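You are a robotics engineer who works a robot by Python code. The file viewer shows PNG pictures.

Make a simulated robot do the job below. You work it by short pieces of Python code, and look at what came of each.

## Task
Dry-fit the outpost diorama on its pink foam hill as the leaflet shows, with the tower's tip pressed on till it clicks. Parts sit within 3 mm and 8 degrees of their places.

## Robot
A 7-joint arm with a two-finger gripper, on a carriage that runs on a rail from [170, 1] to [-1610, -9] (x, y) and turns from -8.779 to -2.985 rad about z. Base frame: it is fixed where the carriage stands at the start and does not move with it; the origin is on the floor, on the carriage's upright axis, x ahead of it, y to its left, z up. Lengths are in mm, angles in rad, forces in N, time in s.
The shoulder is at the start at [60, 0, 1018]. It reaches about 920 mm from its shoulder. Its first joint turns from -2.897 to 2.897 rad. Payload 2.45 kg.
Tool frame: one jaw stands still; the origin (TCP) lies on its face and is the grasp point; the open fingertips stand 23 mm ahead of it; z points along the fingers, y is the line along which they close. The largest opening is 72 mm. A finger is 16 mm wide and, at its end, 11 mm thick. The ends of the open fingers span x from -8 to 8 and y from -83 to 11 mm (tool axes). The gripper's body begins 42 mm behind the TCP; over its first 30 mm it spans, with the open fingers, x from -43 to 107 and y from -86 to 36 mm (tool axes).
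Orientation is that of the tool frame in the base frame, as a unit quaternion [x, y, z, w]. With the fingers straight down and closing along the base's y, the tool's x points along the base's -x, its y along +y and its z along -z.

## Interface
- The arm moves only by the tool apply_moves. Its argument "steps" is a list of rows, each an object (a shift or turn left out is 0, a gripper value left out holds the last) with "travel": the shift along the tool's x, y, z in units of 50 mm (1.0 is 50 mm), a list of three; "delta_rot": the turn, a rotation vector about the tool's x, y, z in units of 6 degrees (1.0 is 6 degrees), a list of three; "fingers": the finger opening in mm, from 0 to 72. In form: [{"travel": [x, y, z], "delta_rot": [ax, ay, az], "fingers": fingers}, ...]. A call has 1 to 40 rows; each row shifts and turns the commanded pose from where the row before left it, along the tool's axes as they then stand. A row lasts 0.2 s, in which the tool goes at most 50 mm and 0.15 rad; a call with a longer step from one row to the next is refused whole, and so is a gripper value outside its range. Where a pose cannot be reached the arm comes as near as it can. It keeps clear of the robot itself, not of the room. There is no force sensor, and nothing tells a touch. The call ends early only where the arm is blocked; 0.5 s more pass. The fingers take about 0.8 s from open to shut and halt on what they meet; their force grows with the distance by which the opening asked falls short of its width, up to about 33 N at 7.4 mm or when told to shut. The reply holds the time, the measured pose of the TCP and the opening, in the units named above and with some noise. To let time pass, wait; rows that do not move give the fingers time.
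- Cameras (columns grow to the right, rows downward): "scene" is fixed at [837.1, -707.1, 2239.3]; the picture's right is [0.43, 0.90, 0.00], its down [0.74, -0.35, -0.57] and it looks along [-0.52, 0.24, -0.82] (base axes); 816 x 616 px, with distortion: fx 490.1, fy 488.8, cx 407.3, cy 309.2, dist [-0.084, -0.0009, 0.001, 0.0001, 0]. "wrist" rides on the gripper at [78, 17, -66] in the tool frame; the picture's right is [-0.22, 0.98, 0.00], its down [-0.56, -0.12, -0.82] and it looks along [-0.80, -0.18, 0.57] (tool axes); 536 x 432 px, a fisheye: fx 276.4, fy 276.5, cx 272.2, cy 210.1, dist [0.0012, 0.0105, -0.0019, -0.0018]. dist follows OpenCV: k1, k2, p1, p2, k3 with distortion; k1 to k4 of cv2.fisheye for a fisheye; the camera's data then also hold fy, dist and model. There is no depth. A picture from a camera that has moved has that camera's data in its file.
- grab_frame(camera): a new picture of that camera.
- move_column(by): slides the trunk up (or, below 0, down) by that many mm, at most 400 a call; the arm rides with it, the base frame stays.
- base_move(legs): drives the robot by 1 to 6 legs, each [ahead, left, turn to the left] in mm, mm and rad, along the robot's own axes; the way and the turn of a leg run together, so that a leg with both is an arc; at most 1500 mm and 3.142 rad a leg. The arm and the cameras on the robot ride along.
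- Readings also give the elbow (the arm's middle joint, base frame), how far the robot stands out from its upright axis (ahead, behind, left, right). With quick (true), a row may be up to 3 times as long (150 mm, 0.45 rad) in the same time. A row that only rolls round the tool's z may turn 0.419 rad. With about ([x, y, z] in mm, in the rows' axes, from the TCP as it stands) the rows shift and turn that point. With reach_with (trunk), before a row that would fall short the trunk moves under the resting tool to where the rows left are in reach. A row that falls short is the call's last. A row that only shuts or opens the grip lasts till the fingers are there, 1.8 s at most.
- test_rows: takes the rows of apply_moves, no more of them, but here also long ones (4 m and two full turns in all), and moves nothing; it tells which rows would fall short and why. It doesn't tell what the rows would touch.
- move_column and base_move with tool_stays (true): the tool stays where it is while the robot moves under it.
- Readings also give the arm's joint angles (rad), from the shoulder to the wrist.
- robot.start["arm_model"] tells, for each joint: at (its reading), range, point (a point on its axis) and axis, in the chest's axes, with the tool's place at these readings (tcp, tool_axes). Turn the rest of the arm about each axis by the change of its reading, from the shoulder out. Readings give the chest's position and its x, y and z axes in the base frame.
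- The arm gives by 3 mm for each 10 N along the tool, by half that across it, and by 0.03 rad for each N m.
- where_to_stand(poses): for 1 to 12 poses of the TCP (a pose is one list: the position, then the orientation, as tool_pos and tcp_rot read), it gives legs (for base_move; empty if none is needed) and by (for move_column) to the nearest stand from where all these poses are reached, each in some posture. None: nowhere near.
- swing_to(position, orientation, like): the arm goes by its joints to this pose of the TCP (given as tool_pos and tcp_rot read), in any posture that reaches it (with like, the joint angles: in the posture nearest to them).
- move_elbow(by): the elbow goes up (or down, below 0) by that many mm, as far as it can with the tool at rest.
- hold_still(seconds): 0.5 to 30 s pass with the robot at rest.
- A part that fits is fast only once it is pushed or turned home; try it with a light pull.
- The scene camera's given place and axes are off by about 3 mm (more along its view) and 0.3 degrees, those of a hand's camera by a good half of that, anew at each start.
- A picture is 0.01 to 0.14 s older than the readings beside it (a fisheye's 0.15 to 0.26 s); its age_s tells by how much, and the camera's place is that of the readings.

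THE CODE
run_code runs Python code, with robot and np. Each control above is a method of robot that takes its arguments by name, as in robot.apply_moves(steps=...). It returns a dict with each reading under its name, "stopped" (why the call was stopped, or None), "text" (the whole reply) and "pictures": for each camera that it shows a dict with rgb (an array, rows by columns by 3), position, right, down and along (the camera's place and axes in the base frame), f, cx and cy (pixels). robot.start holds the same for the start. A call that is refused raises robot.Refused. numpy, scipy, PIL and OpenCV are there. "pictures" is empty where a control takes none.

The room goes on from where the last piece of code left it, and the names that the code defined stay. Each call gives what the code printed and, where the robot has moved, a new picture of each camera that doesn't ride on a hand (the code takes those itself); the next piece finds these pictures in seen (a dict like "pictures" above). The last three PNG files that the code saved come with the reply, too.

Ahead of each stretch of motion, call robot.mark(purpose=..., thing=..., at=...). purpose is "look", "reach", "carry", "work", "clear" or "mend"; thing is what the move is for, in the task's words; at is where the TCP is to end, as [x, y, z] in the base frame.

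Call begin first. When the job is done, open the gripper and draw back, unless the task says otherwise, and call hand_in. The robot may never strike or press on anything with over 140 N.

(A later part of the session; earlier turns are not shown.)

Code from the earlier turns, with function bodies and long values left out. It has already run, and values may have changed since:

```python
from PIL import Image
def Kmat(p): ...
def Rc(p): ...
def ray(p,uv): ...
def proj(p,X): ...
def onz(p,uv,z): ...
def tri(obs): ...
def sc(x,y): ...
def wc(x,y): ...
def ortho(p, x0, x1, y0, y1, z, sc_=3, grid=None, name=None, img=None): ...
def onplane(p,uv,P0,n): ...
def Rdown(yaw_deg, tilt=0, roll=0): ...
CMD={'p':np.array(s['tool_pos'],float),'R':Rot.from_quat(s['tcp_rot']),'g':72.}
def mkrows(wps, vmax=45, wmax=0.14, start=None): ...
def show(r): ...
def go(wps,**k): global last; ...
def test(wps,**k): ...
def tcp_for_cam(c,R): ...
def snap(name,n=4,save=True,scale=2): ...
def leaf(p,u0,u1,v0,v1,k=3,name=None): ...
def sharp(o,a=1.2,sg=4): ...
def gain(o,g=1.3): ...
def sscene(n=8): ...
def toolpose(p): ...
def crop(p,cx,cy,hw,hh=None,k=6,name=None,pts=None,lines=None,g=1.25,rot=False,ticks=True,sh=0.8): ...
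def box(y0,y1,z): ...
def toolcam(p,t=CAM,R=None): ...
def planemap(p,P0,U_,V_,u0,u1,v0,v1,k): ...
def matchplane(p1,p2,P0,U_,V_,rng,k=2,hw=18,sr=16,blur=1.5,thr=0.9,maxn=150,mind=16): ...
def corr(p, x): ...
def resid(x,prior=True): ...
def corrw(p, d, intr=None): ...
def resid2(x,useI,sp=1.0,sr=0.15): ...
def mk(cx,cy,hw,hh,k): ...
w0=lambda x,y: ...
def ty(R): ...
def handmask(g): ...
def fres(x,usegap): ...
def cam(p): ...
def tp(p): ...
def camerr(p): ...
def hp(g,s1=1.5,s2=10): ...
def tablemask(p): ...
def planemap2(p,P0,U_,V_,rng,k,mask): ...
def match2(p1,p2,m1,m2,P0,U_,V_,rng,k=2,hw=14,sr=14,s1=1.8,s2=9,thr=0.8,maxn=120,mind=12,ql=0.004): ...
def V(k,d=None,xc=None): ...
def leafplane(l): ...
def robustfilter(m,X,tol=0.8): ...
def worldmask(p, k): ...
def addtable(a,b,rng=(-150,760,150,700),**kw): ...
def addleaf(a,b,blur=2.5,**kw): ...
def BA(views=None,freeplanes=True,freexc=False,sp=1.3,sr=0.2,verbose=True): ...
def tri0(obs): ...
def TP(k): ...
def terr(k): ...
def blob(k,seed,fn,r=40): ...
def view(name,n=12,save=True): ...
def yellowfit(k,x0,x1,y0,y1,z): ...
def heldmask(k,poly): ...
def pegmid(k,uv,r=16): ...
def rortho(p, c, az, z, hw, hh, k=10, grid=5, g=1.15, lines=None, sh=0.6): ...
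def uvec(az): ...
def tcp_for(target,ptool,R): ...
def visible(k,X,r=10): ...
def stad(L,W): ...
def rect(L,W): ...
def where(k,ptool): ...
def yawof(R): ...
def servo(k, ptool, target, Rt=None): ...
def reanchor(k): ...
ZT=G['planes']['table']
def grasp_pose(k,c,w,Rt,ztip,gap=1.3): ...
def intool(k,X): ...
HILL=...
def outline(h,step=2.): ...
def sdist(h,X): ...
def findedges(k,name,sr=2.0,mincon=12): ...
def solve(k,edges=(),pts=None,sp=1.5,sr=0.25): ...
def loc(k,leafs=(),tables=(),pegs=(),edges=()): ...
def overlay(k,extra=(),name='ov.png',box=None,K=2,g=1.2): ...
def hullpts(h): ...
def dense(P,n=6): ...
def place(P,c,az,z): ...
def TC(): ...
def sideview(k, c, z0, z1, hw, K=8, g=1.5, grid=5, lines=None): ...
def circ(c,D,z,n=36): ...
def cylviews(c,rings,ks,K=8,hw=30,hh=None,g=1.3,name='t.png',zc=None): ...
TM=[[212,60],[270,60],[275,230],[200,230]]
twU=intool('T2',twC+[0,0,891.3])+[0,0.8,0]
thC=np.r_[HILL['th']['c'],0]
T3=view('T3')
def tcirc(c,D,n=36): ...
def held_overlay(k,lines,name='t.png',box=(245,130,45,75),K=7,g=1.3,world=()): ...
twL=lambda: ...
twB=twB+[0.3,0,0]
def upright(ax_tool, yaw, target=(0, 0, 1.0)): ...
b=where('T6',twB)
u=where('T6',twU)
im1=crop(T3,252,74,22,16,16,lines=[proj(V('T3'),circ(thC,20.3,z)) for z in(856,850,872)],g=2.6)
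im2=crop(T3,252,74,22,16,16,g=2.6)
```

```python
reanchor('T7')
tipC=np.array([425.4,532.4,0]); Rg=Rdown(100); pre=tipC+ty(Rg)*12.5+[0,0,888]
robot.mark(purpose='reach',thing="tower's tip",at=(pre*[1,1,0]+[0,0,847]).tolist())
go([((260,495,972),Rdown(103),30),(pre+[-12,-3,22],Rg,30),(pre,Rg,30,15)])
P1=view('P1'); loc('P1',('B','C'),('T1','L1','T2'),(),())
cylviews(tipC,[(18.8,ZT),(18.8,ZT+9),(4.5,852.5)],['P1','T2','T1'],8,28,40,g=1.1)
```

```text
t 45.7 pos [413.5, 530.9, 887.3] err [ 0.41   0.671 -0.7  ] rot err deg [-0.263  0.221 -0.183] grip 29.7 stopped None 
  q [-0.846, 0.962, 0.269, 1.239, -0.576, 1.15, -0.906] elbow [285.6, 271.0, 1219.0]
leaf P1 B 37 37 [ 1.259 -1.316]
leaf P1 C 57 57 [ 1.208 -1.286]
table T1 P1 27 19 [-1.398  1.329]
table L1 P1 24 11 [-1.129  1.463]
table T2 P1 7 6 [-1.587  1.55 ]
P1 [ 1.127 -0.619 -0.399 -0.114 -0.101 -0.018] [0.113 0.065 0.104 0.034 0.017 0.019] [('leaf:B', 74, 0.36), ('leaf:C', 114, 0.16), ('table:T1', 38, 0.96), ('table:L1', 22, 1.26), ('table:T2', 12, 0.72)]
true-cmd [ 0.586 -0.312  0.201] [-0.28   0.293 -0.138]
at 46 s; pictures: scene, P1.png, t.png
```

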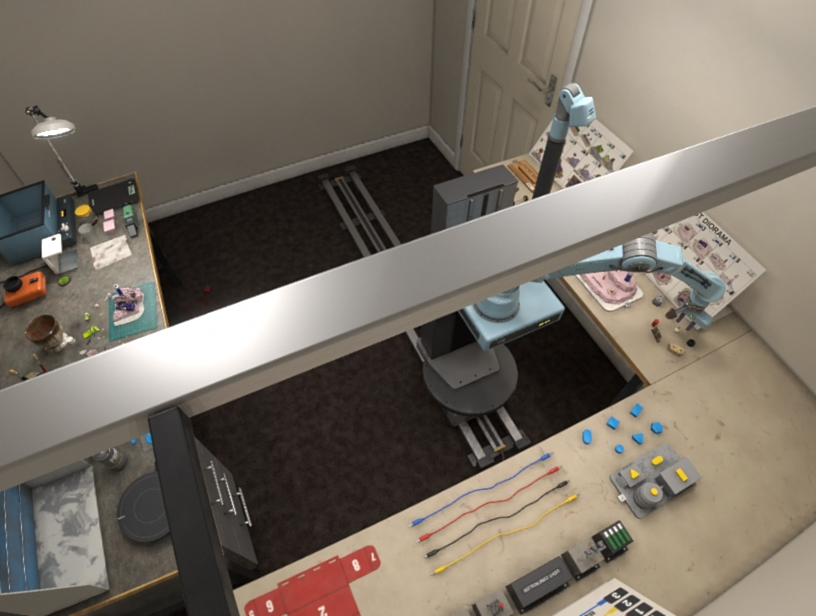

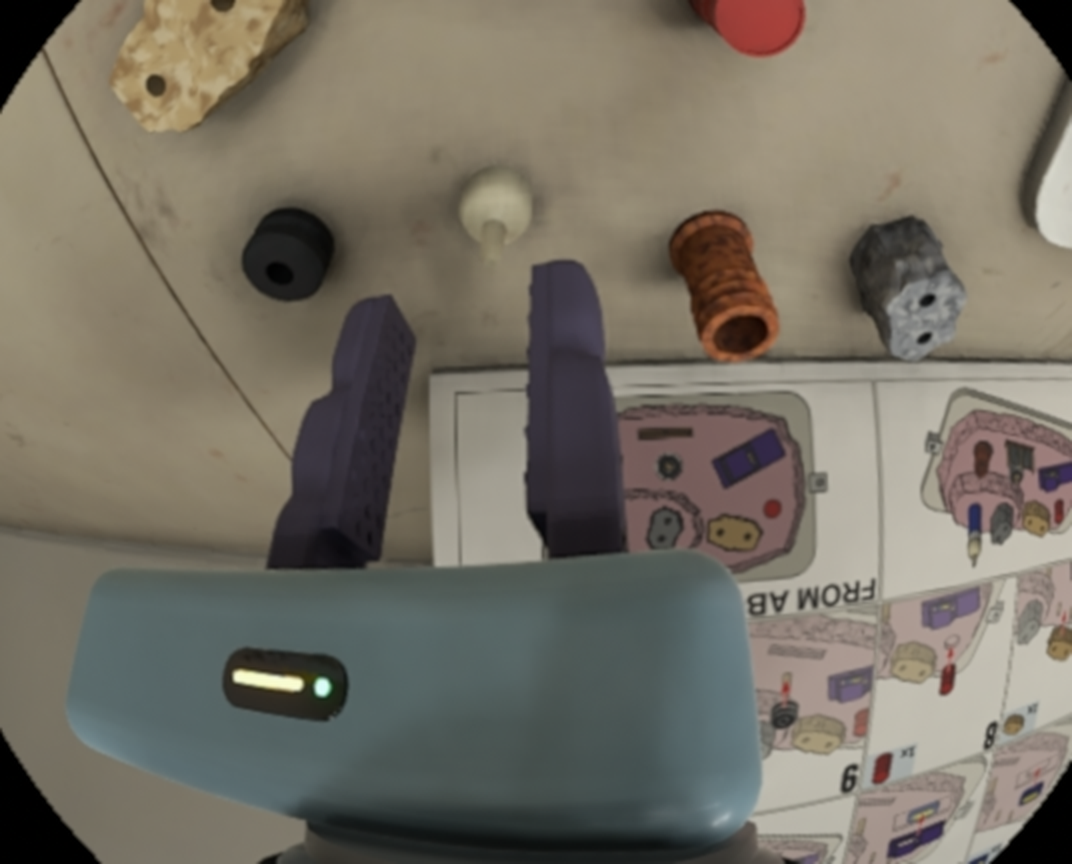

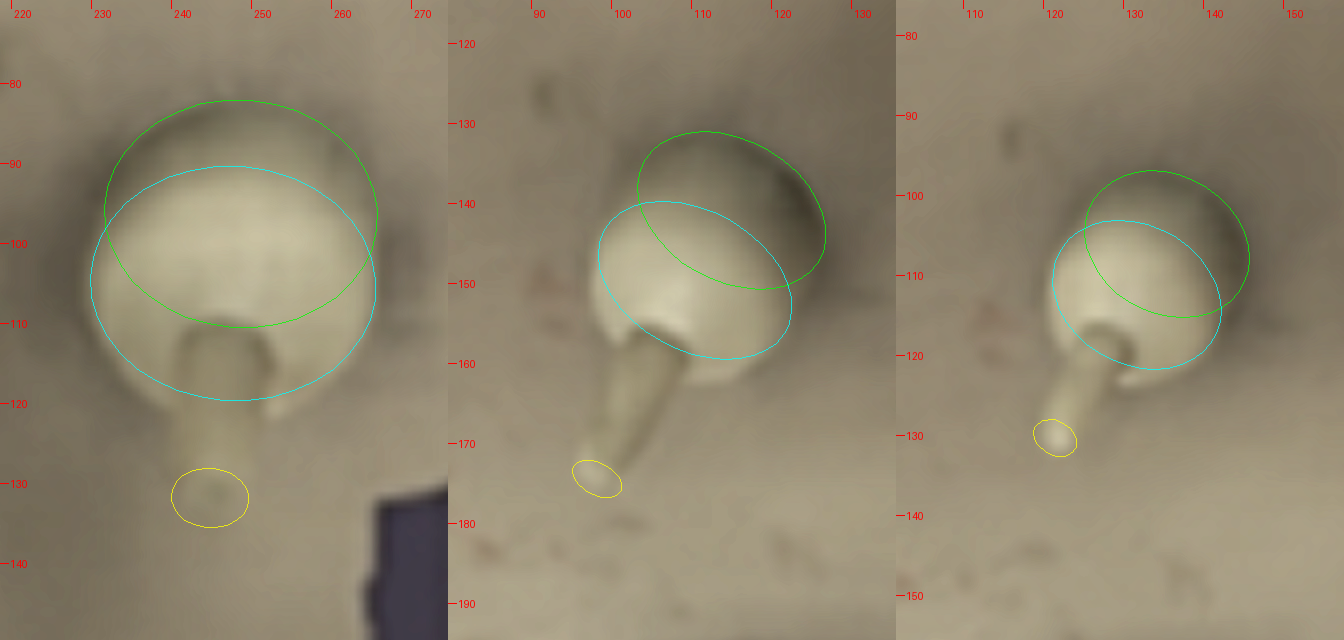

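```python
p,R=grasp_pose('P1',tipC+[0,.3,0],18.8,Rdown(100),ZT+2.0,gap=1.2)
go([(p+[0,0,22],R,None,14),(p,R,None,12),(None,None,10)])
P2=view('P2'); PM=[[208,110],[270,110],[275,230],[200,230]]; heldmask('P2',PM); loc('P2',('B','P1'),('P1',),(),())
cylviews(tipC,[(18.8,ZT),(18.8,ZT+9),(4.5,852.5)],['P2'],11,40,50,g=1.4)
```

```text
t 47.6 pos [413.5, 531.1, 849.5] err [-0.038  0.076  2.46 ] rot err deg [ 0.029  0.484 -0.32 ] grip 17.8 stopped None 
  q [-0.846, 1.018, 0.264, 1.253, -0.565, 1.056, -0.864] elbow [294.3, 278.8, 1202.4]
leaf P2 B 23 23 [-2.181  0.236]
leaf P2 P1 43 43 [-2.182 -0.136]
table P1 P2 44 27 [0.225 2.024]
P2 [-0.21  -2.184 -0.128  0.075 -0.001  0.071] [0.104 0.051 0.093 0.033 0.015 0.021] [('leaf:B', 46, 0.46), ('leaf:P1', 86, 0.26), ('table:P1', 54, 0.82)]
true-cmd [ 0.454 -0.347  1.386] [-0.023  0.334 -0.173]
at 48 s; pictures: scene, P2.png, t.png
```

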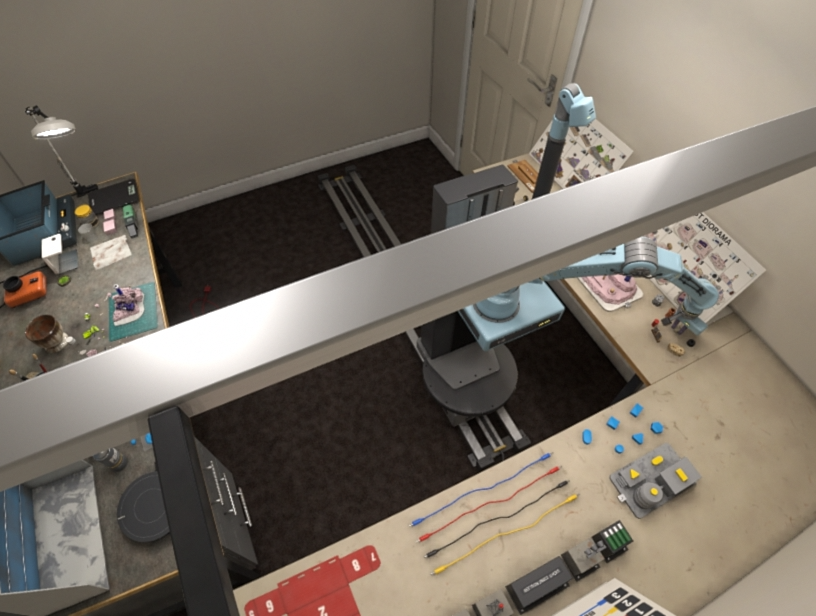

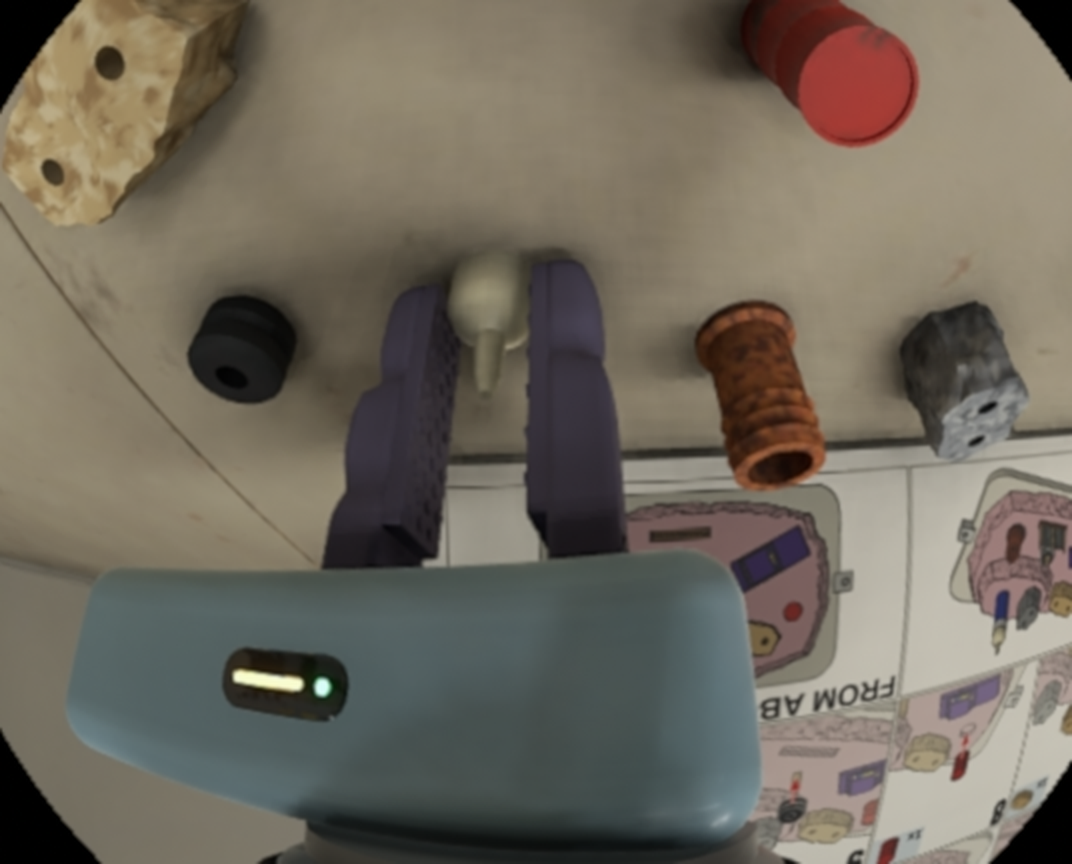

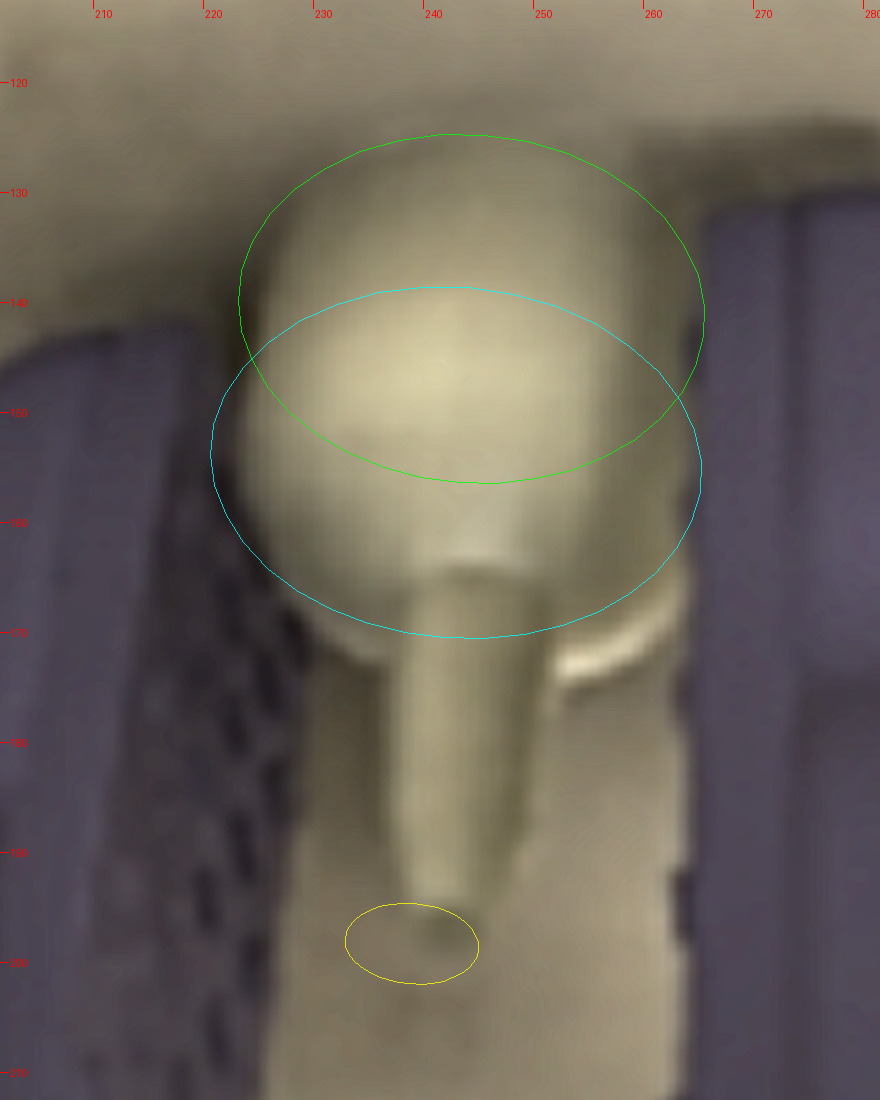

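```python
tipT=intool('P2',tipC+[0,.1,ZT])+[0,1.15,0]; tipU=intool('P2',tipC+[0,.1,852.5])+[0,1.2,0]; print(tipT,tipU)
reanchor('P2')
Rp=Rdown(100); tgt=tcp_for(thC+[0,0,921],tipT,Rp); print(tgt)
robot.mark(purpose='carry',thing="tower's tip",at=tgt.tolist())
go([(CMD['p']+[0,0,35],None,None,18),((385,522,925),Rp,None,35),((270,492,972),Rp)])
P3=view('P3'); heldmask('P3',PM); loc('P3',('B','C'),('T7','T1'),('pg1','pg2','pT'),('bh',))
cylviews(thC+[-.4,0,0],[(18.8,872),(18.8,909.4),(18.8,920.4),(10.5,927.6)],['P3','T7'],8,42,55)
```

```text
[  0.303 -10.4    27.484] [  0.16  -10.352  -4.074]
[179.006 475.292 948.484]
t 49.6 pos [267.6, 492.5, 969.3] err [-2.4  0.5 -2.7] rot err deg [-0.47  -0.204 -0.183] grip 17.6 stopped None 
  q [-0.963, 0.627, 0.309, 1.66, -0.518, 1.049, -0.656] elbow [203.1, 227.3, 1326.3]
leaf P3 B 52 52 [-0.54  -0.842]
leaf P3 C 59 59 [-0.398 -0.664]
table T7 P3 24 16 [-0.737  0.405]
table T1 P3 36 25 [-1.061  0.389]
P3 [-0.858 -0.778  0.003  0.004 -0.231 -0.032] [0.113 0.105 0.139 0.034 0.015 0.017] [('leaf:B', 104, 0.12), ('leaf:C', 118, 0.15), ('table:T7', 32, 0.59), ('table:T1', 50, 0.49), ('pts', 4, 0.59)]
true-cmd [-1.224  0.046 -1.394] [-0.376 -0.328 -0.116]
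at 50 s; pictures: scene, P3.png, t.png
```

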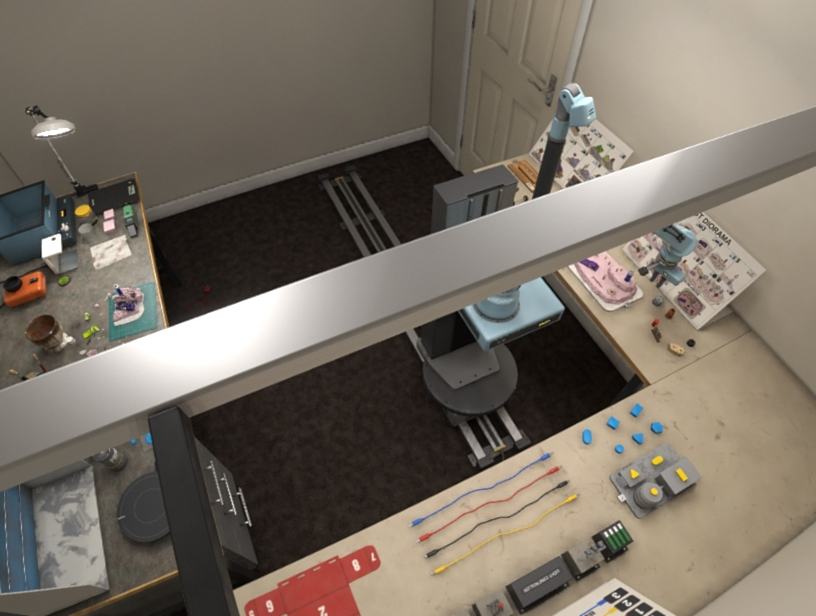

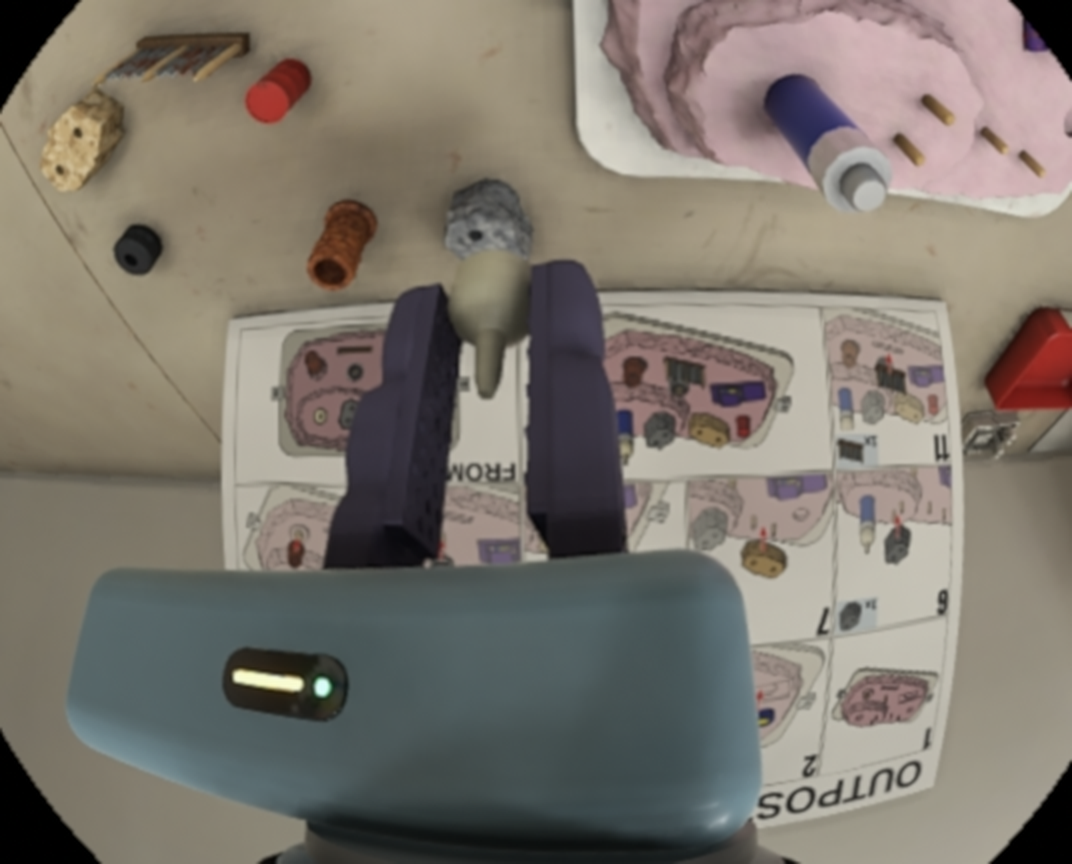

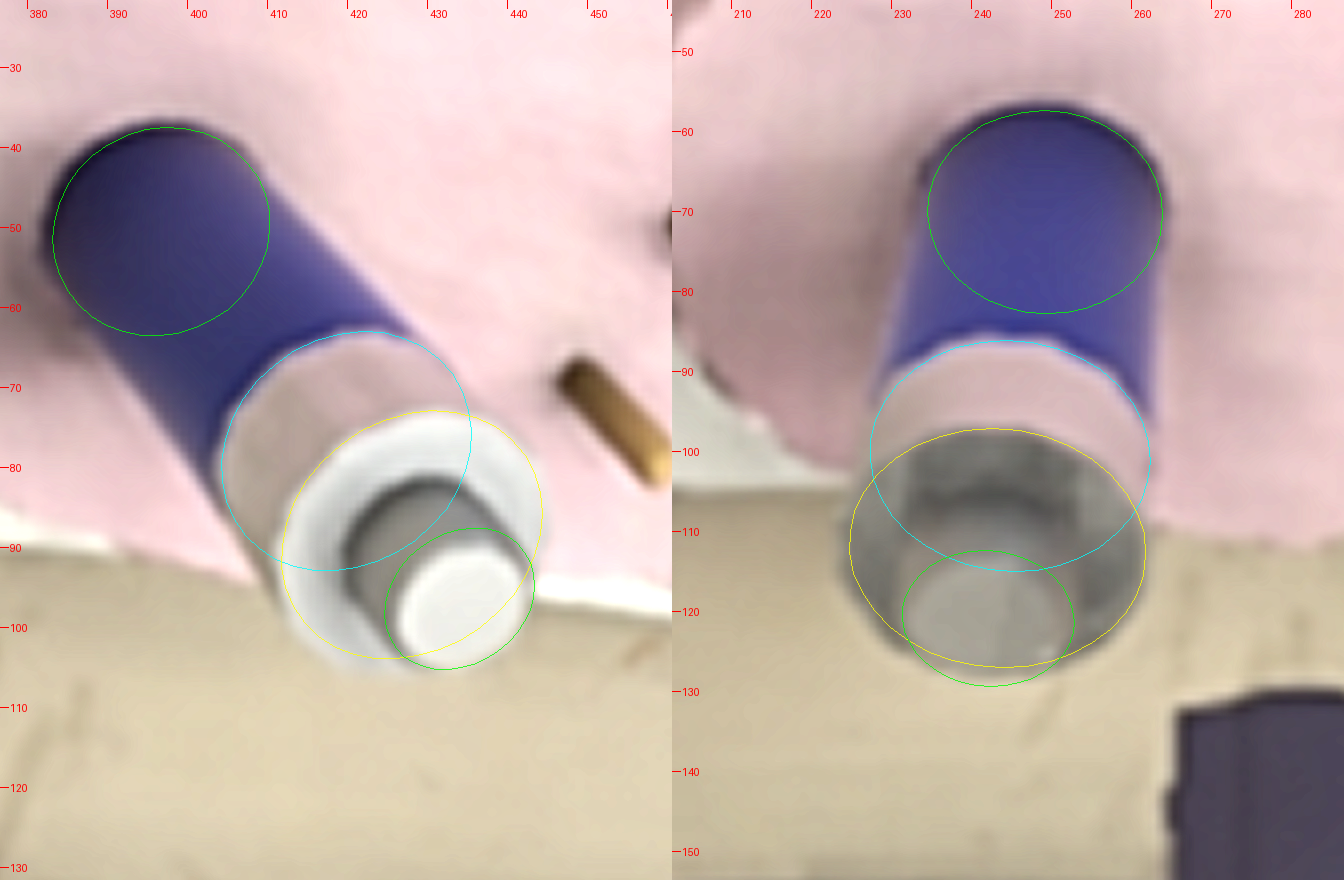

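```python
stub,e=tri([(V('P3'),(434.2,97.3)),(V('T7'),(242.3,121.2))]); print(stub,e,stub-thC)
col,e=tri([(V('P3'),(428.0,89.0)),(V('T7'),(242.7,112.3))]); print(col,e)
stC=np.r_[(stub[:2]+col[:2])/2,0]
p,R=servo('P3',tipT,stC+[0,0,940],Rp)
go([(p+[14,3,4],R,None,35),(p,R,None,8)])
P4=view('P4'); heldmask('P4',PM); loc('P4',('C','T7'),('T7','P3'),('pa1','pa2','pg1','pg2','pT'),('bh',))
print(where('P4',tipT)-stC)
twW=lambda:[circ(stC,19.6,920.5),circ(stC,8.5,928.3),circ(stC,10.5,920.5)]
held_overlay('P4',[tcirc(tipT,18.8),tcirc(tipU,3)],world=twW(),box=(245,135,45,70),K=8,g=1.4);
```

```text
[188.782 477.05  927.59 ] [array([-0.04, -0.27]), array([0.04, 0.27])] [ -0.518   0.251 927.59 ]
[189.136 476.752 920.362] [array([-0.04, -0.23]), array([0.04, 0.23])]
t 51.0 pos [179.5, 476.2, 967.4] err [-0.389  0.852 -1.478] rot err deg [-0.479 -0.093 -0.298] grip 17.6 stopped None 
  q [-1.08, 0.545, 0.335, 1.836, -0.482, 0.934, -0.457] elbow [162.6, 218.0, 1346.8]
leaf P4 C 37 37 [0.363 0.032]
leaf P4 T7 58 58 [0.35  0.071]
table T7 P4 25 23 [-1.219 -0.005]
table P3 P4 37 21 [-0.484 -0.369]
P4 [ 0.194 -0.128 -0.822  0.143 -0.073 -0.001] [0.109 0.12  0.11  0.034 0.015 0.012] [('leaf:C', 74, 0.36), ('leaf:T7', 116, 0.17), ('table:T7', 46, 0.39), ('table:P3', 42, 0.61), ('pts', 8, 0.47), ('bh', 28, 0.33)]
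true-cmd [ 0.8    1.535 -1.032] [-0.249 -0.203 -0.146]
[  1.965   1.545 940.343]
at 51 s; pictures: scene, P4.png, t.png
```

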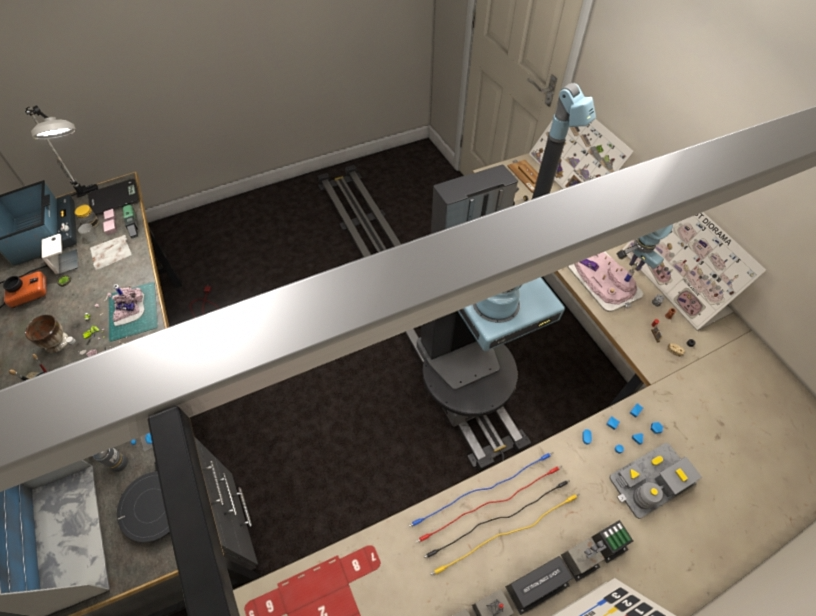

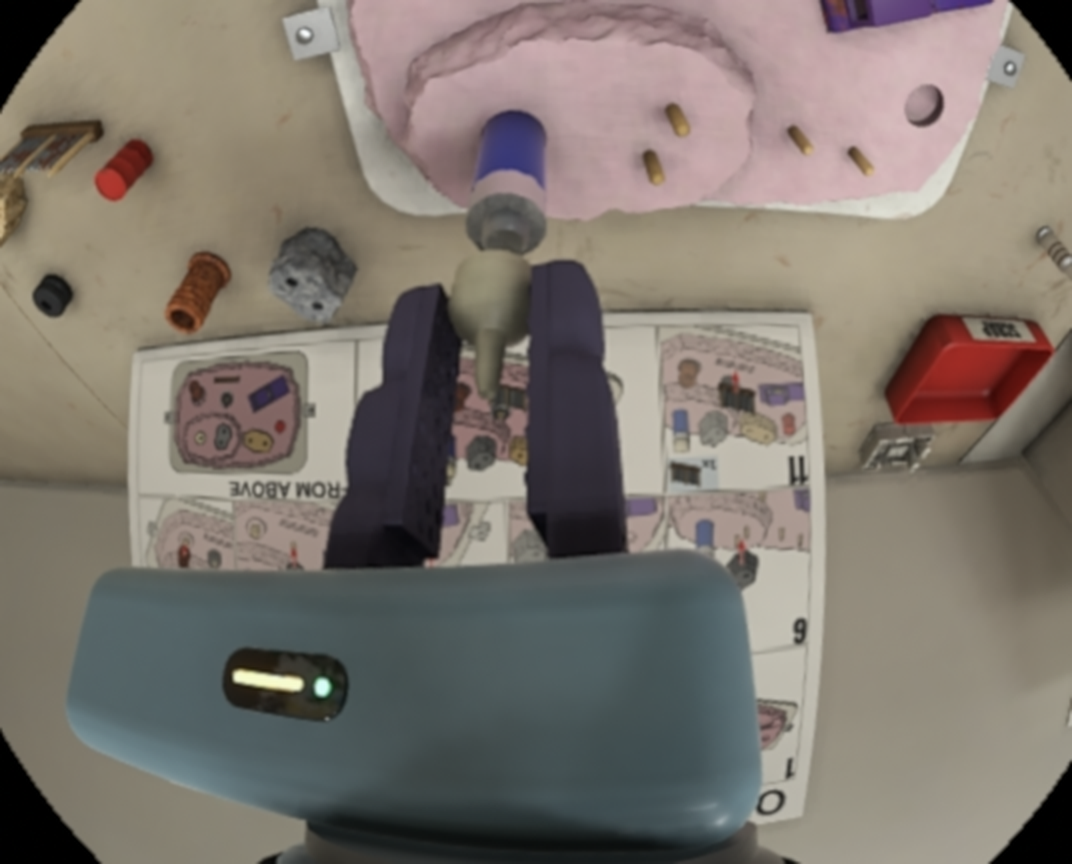

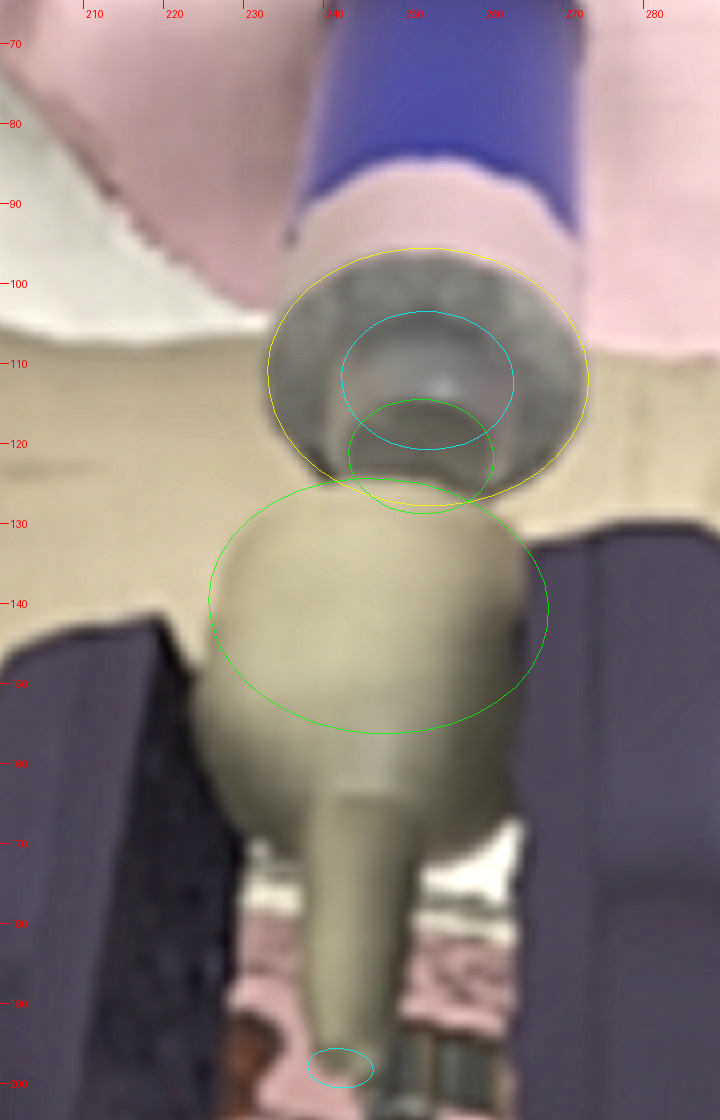

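```python
tipT=tipT+[0,.3,0]; tipU=tipU+[0,.3,0]
p,R=servo('P4',tipT,stC+[0,0,931],Rp)
go([(p+[0,0,4],R),(p,R)],vmax=6)
P5=view('P5'); heldmask('P5',PM); loc('P5',('C','P4'),('P4',),('pa1','pa2','pg1','pg2','pT'),('bh',))
print(where('P5',tipT)-stC)
held_overlay('P5',[tcirc(tipT,18.6),tcirc(tipU,3)],world=twW(),box=(245,135,45,70),K=8,g=1.4);
```

```text
t 51.7 pos [178.1, 474.5, 957.1] err [-0.06   0.589 -2.416] rot err deg [-0.351  0.032 -0.329] grip 17.6 stopped None 
  q [-1.084, 0.555, 0.332, 1.85, -0.48, 0.908, -0.44] elbow [160.1, 221.2, 1348.2]
leaf P5 C 40 40 [1.976 2.059]
leaf P5 P4 67 67 [1.544 2.067]
table P4 P5 18 16 [-1.042 -1.28 ]
P5 [ 0.919 -0.434  1.913  0.117 -0.108  0.004] [0.131 0.123 0.138 0.039 0.018 0.017] [('leaf:C', 80, 0.28), ('leaf:P4', 134, 0.12), ('table:P4', 32, 0.47), ('pts', 8, 0.45), ('bh', 28, 0.32)]
true-cmd [0.047 0.838 1.033] [-0.145 -0.027 -0.214]
[ -0.836  -0.659 933.037]
at 52 s; pictures: scene, P5.png, t.png
```

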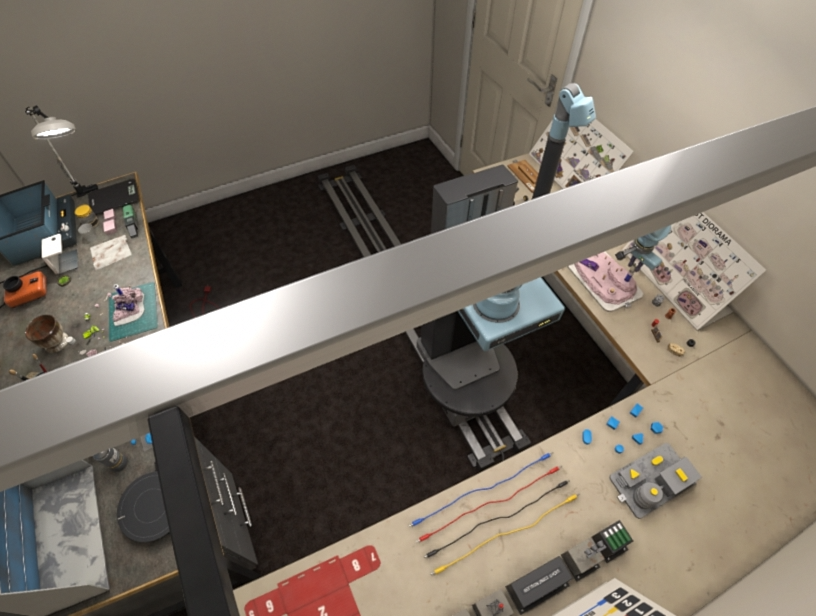

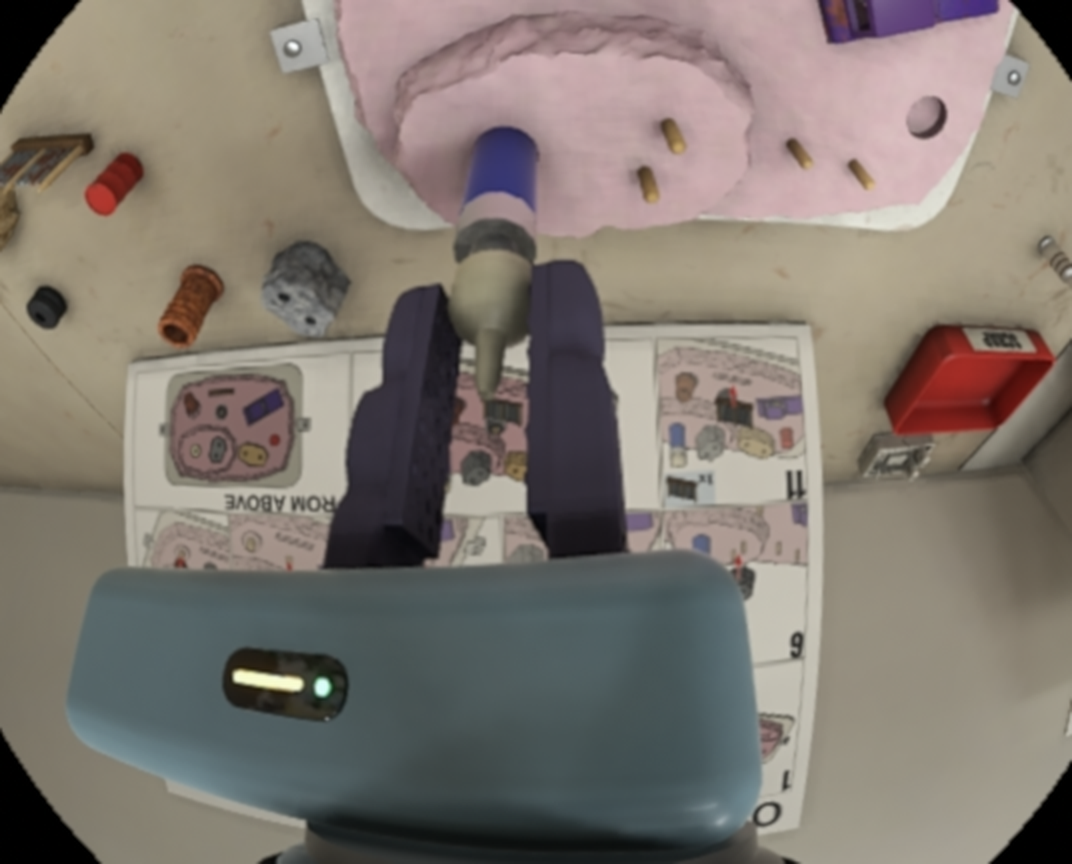

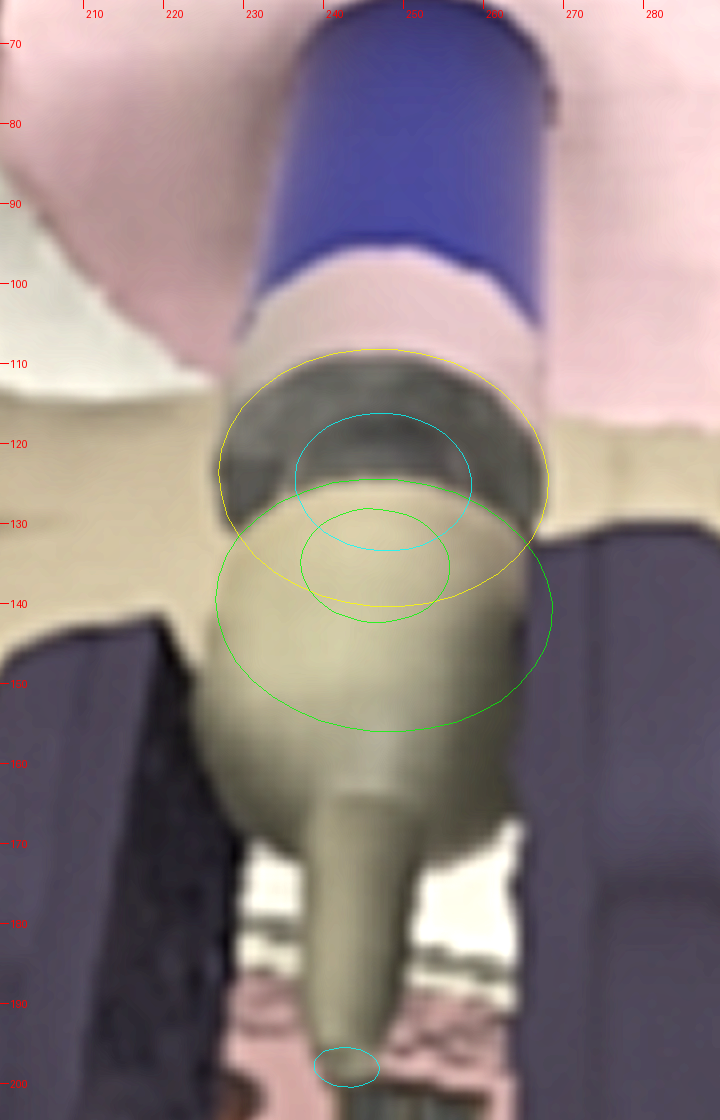

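```python
p,R=servo('P5',tipT,stC+[-.15,-.05,924.5])
go([(p+[0,0,5.5],None),(p,None)],vmax=3)
P6=view('P6'); heldmask('P6',PM); loc('P6',('C','P5'),('P5',),('pa1','pa2','pg1','pg2','pT'),('bh',))
print(where('P6',tipT)-stC)
held_overlay('P6',[tcirc(tipT,18.6),tcirc(tipU,3)],world=twW(),box=(245,135,45,70),K=8,g=1.4);
```

```text
t 52.8 pos [178.6, 476.4, 949.4] err [-0.247  1.88  -1.579] rot err deg [-0.351  0.032 -0.329] grip 17.6 stopped None 
  q [-1.087, 0.569, 0.326, 1.857, -0.48, 0.881, -0.426] elbow [165.4, 226.6, 1342.0]
leaf P6 C 38 38 [1.137 1.292]
leaf P6 P5 62 62 [0.844 1.038]
table P5 P6 22 17 [-1.806 -0.828]
P6 [ 0.119 -0.097  0.745  0.073 -0.177 -0.014] [0.122 0.114 0.126 0.037 0.017 0.016] [('leaf:C', 76, 0.22), ('leaf:P5', 124, 0.11), ('table:P5', 34, 0.42), ('pts', 8, 0.66), ('bh', 28, 0.33)]
true-cmd [-0.781  0.358  0.398] [-0.15  -0.059 -0.231]
[ -0.962  -0.535 923.871]
at 53 s; pictures: scene, P6.png, t.png
```

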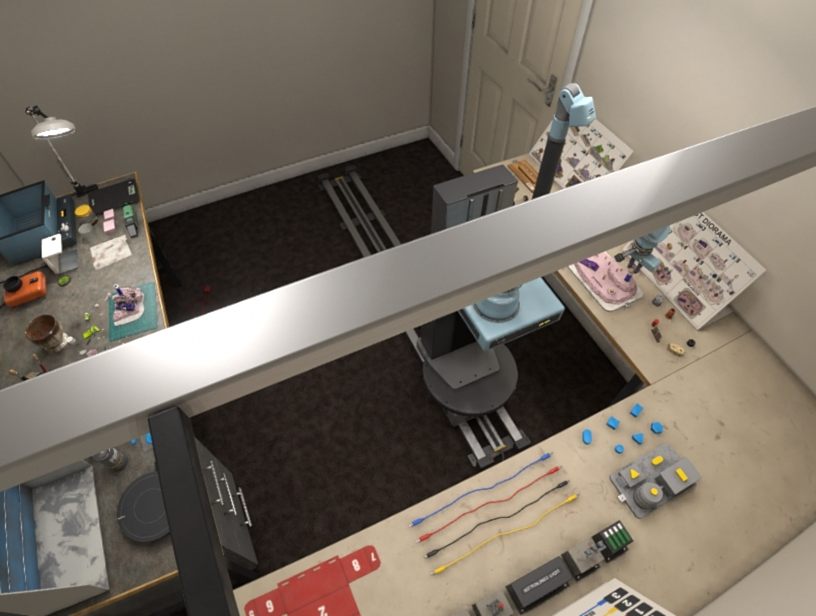

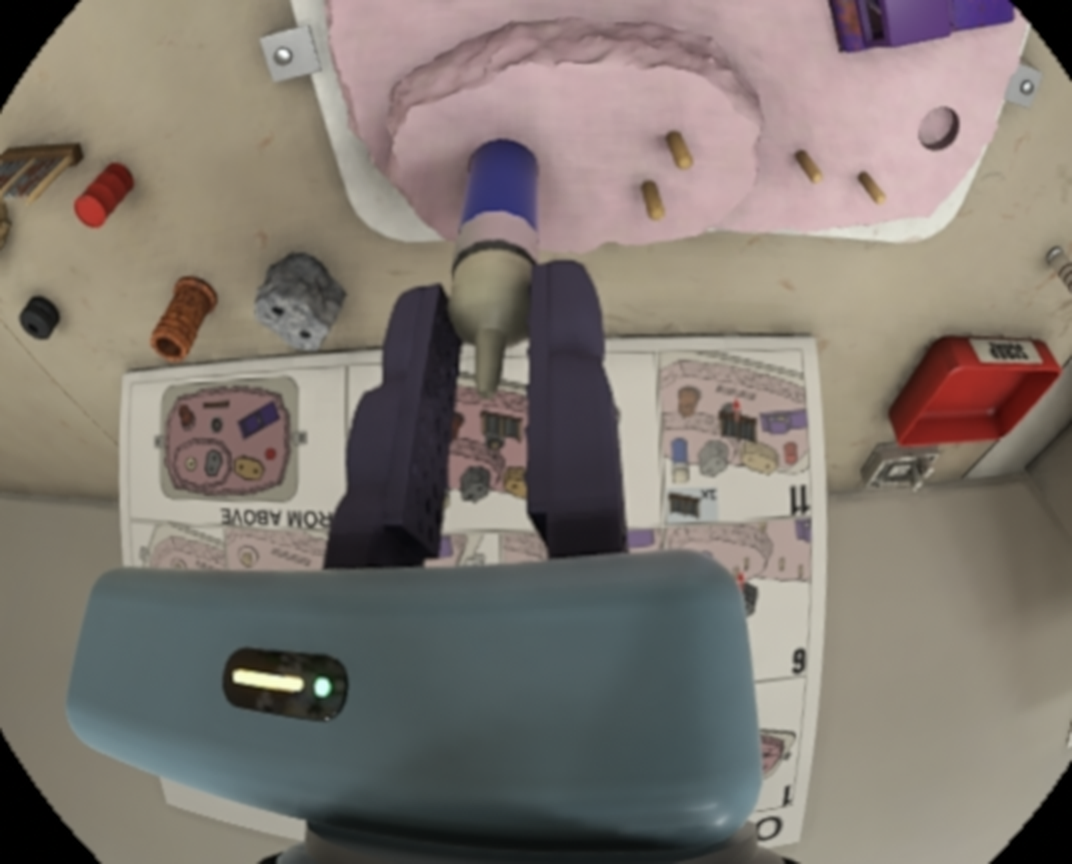

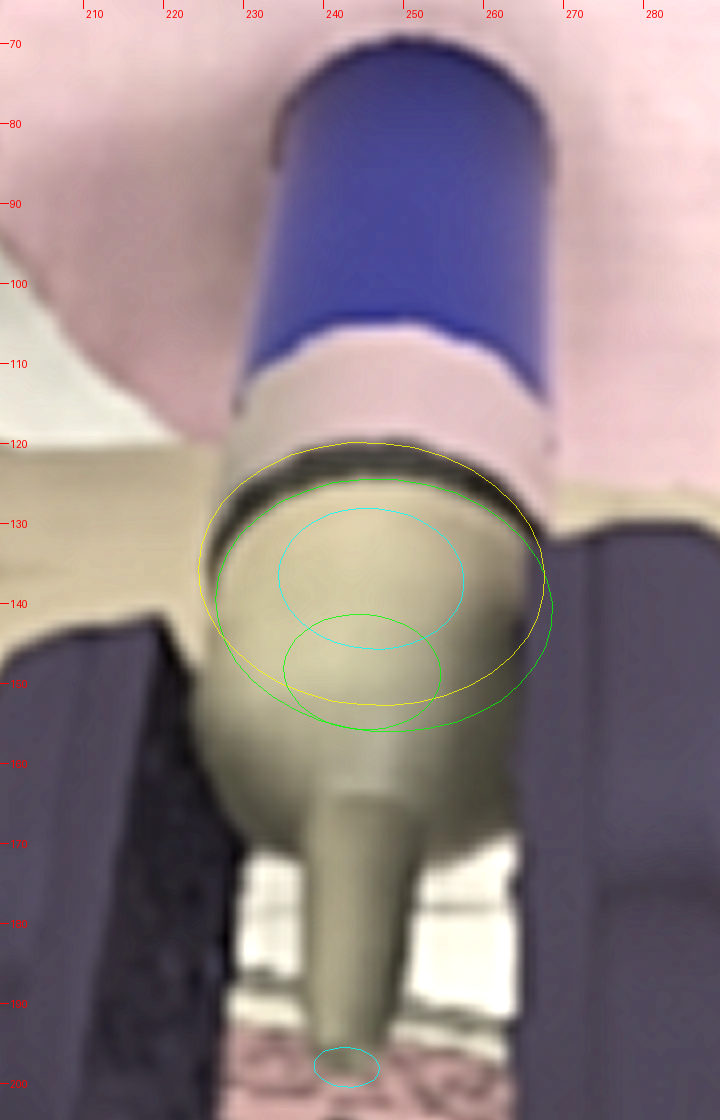

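```python
robot.mark(purpose='work',thing="tower's tip",at=[178.5,475,948])
go([(CMD['p']+[.7,.4,-3.5],None),(CMD['p']+[.7,.4,-10.5],None)],vmax=3.6)
P7=view('P7'); heldmask('P7',PM); loc('P7',('C','P6'),('P6',),('pa1','pa2','pg1','pg2','pT'),('bh',))
print(where('P7',tipT)-stC)
held_overlay('P7',[tcirc(tipT,18.6),tcirc(tipU,3)],world=twW()[:1],box=(245,135,45,70),K=8,g=1.4);
```

```text
t 53.7 pos [179.1, 476.5, 948.1] err [-0.447  1.58   7.621] rot err deg [ 0.088 -0.336 -0.33 ] grip 17.8 stopped None 
  q [-1.093, 0.576, 0.321, 1.855, -0.485, 0.869, -0.415] elbow [165.7, 230.7, 1337.0]
leaf P7 C 34 34 [1.398 0.755]
leaf P7 P6 57 57 [1.018 0.897]
table P6 P7 80 59 [-0.993 -0.483]
P7 [ 0.937 -0.532  1.545 -0.025  0.048  0.004] [0.113 0.098 0.104 0.031 0.017 0.015] [('leaf:C', 68, 0.27), ('leaf:P6', 114, 0.11), ('table:P6', 118, 0.21), ('pts', 8, 0.22), ('bh', 28, 0.34)]
true-cmd [-0.616  0.658  7.491] [ 0.053 -0.273 -0.229]
[  0.006   0.262 920.506]
at 54 s; pictures: scene, P7.png, t.png
```

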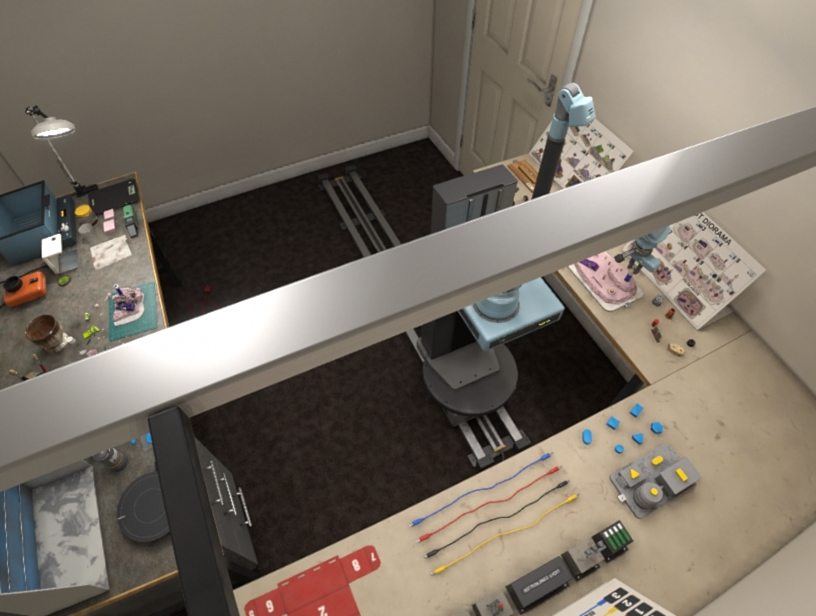

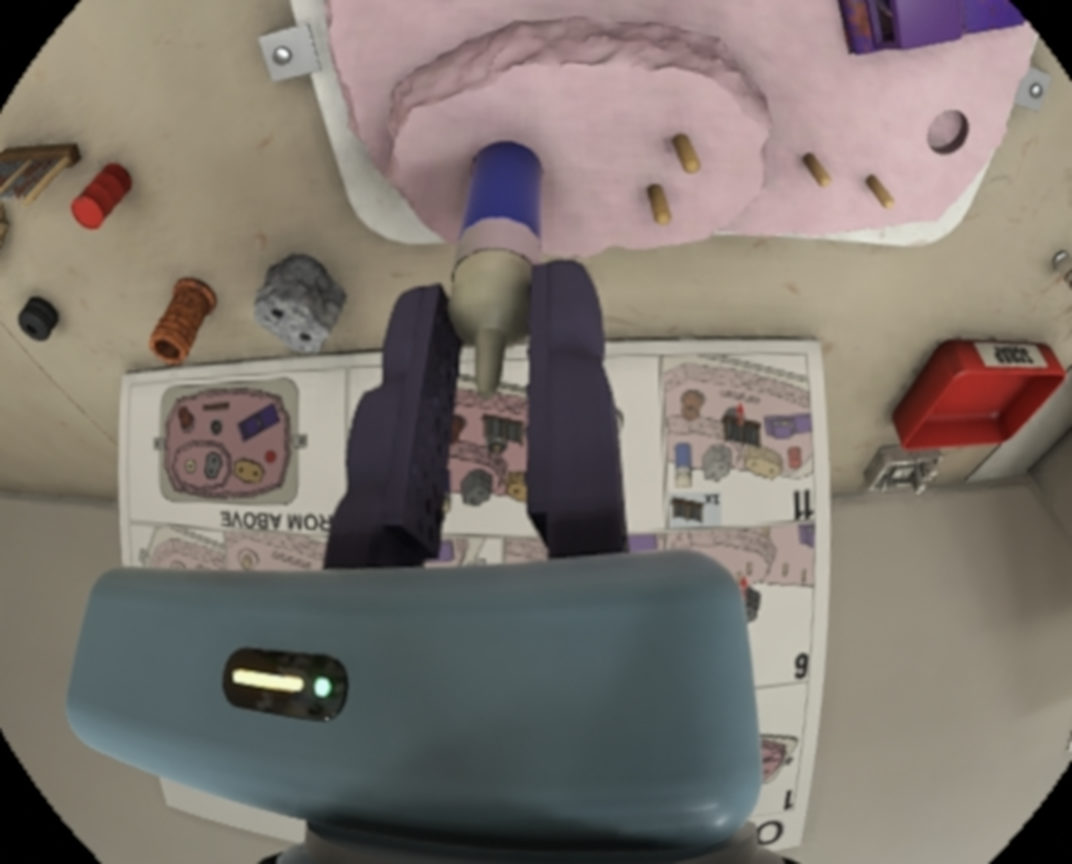

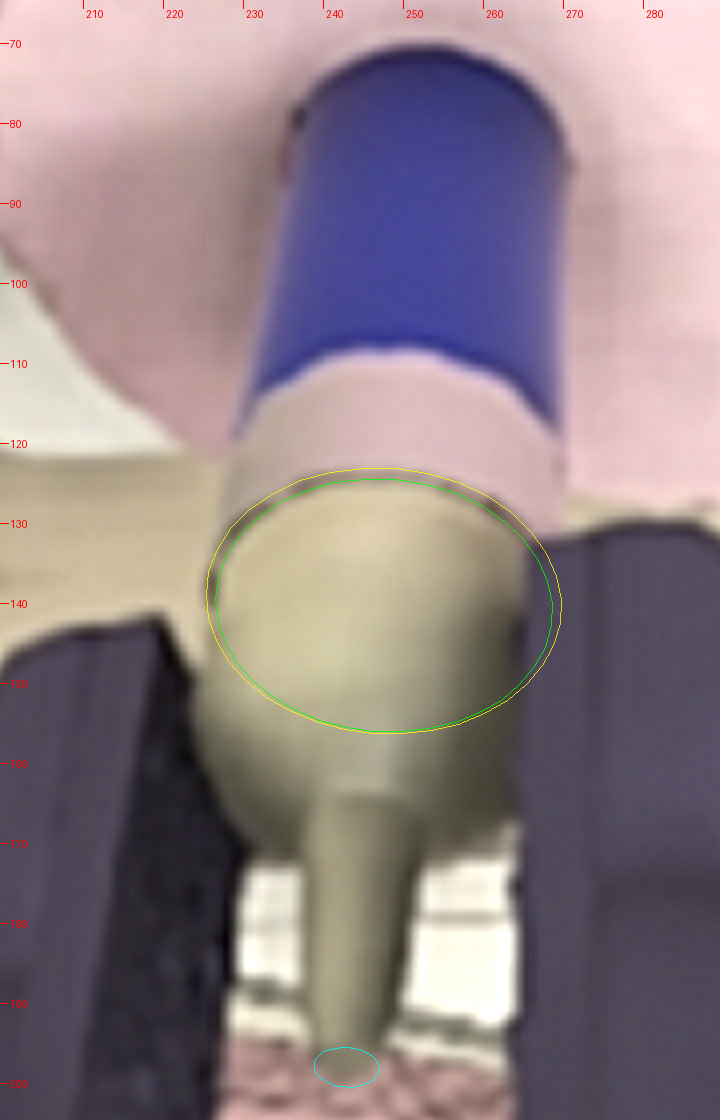

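```python
go([(CMD['p']+[0,0,11.5],None)],vmax=4)
P8=view('P8'); heldmask('P8',PM); loc('P8',('C','P6'),('P6',),('pa1','pa2','pg1','pg2','pT'),('bh',))
print(where('P8',tipT)-stC)
held_overlay('P8',[tcirc(tipT,18.6),tcirc(tipU,3)],world=twW()[:1],box=(245,135,45,70),K=8,g=1.4);
```

```text
t 54.6 pos [180.4, 476.4, 949.4] err [ 0.853  1.48  -2.579] rot err deg [-0.102 -0.027 -0.329] grip 17.6 stopped None 
  q [-1.084, 0.571, 0.328, 1.852, -0.482, 0.883, -0.429] elbow [166.6, 225.1, 1341.5]
leaf P8 C 37 37 [1.056 0.225]
leaf P8 P6 66 66 [0.806 0.159]
table P6 P8 40 34 [-1.049  0.163]
P8 [ 0.541 -0.656 -0.126  0.116 -0.063  0.   ] [0.111 0.098 0.101 0.03  0.016 0.014] [('leaf:C', 74, 0.24), ('leaf:P6', 132, 0.14), ('table:P6', 68, 0.29), ('pts', 8, 0.57), ('bh', 28, 0.33)]
true-cmd [ 0.787  0.778 -2.262] [ 0.005 -0.03  -0.214]
[  1.292   0.362 922.209]
at 55 s; pictures: scene, P8.png, t.png
```

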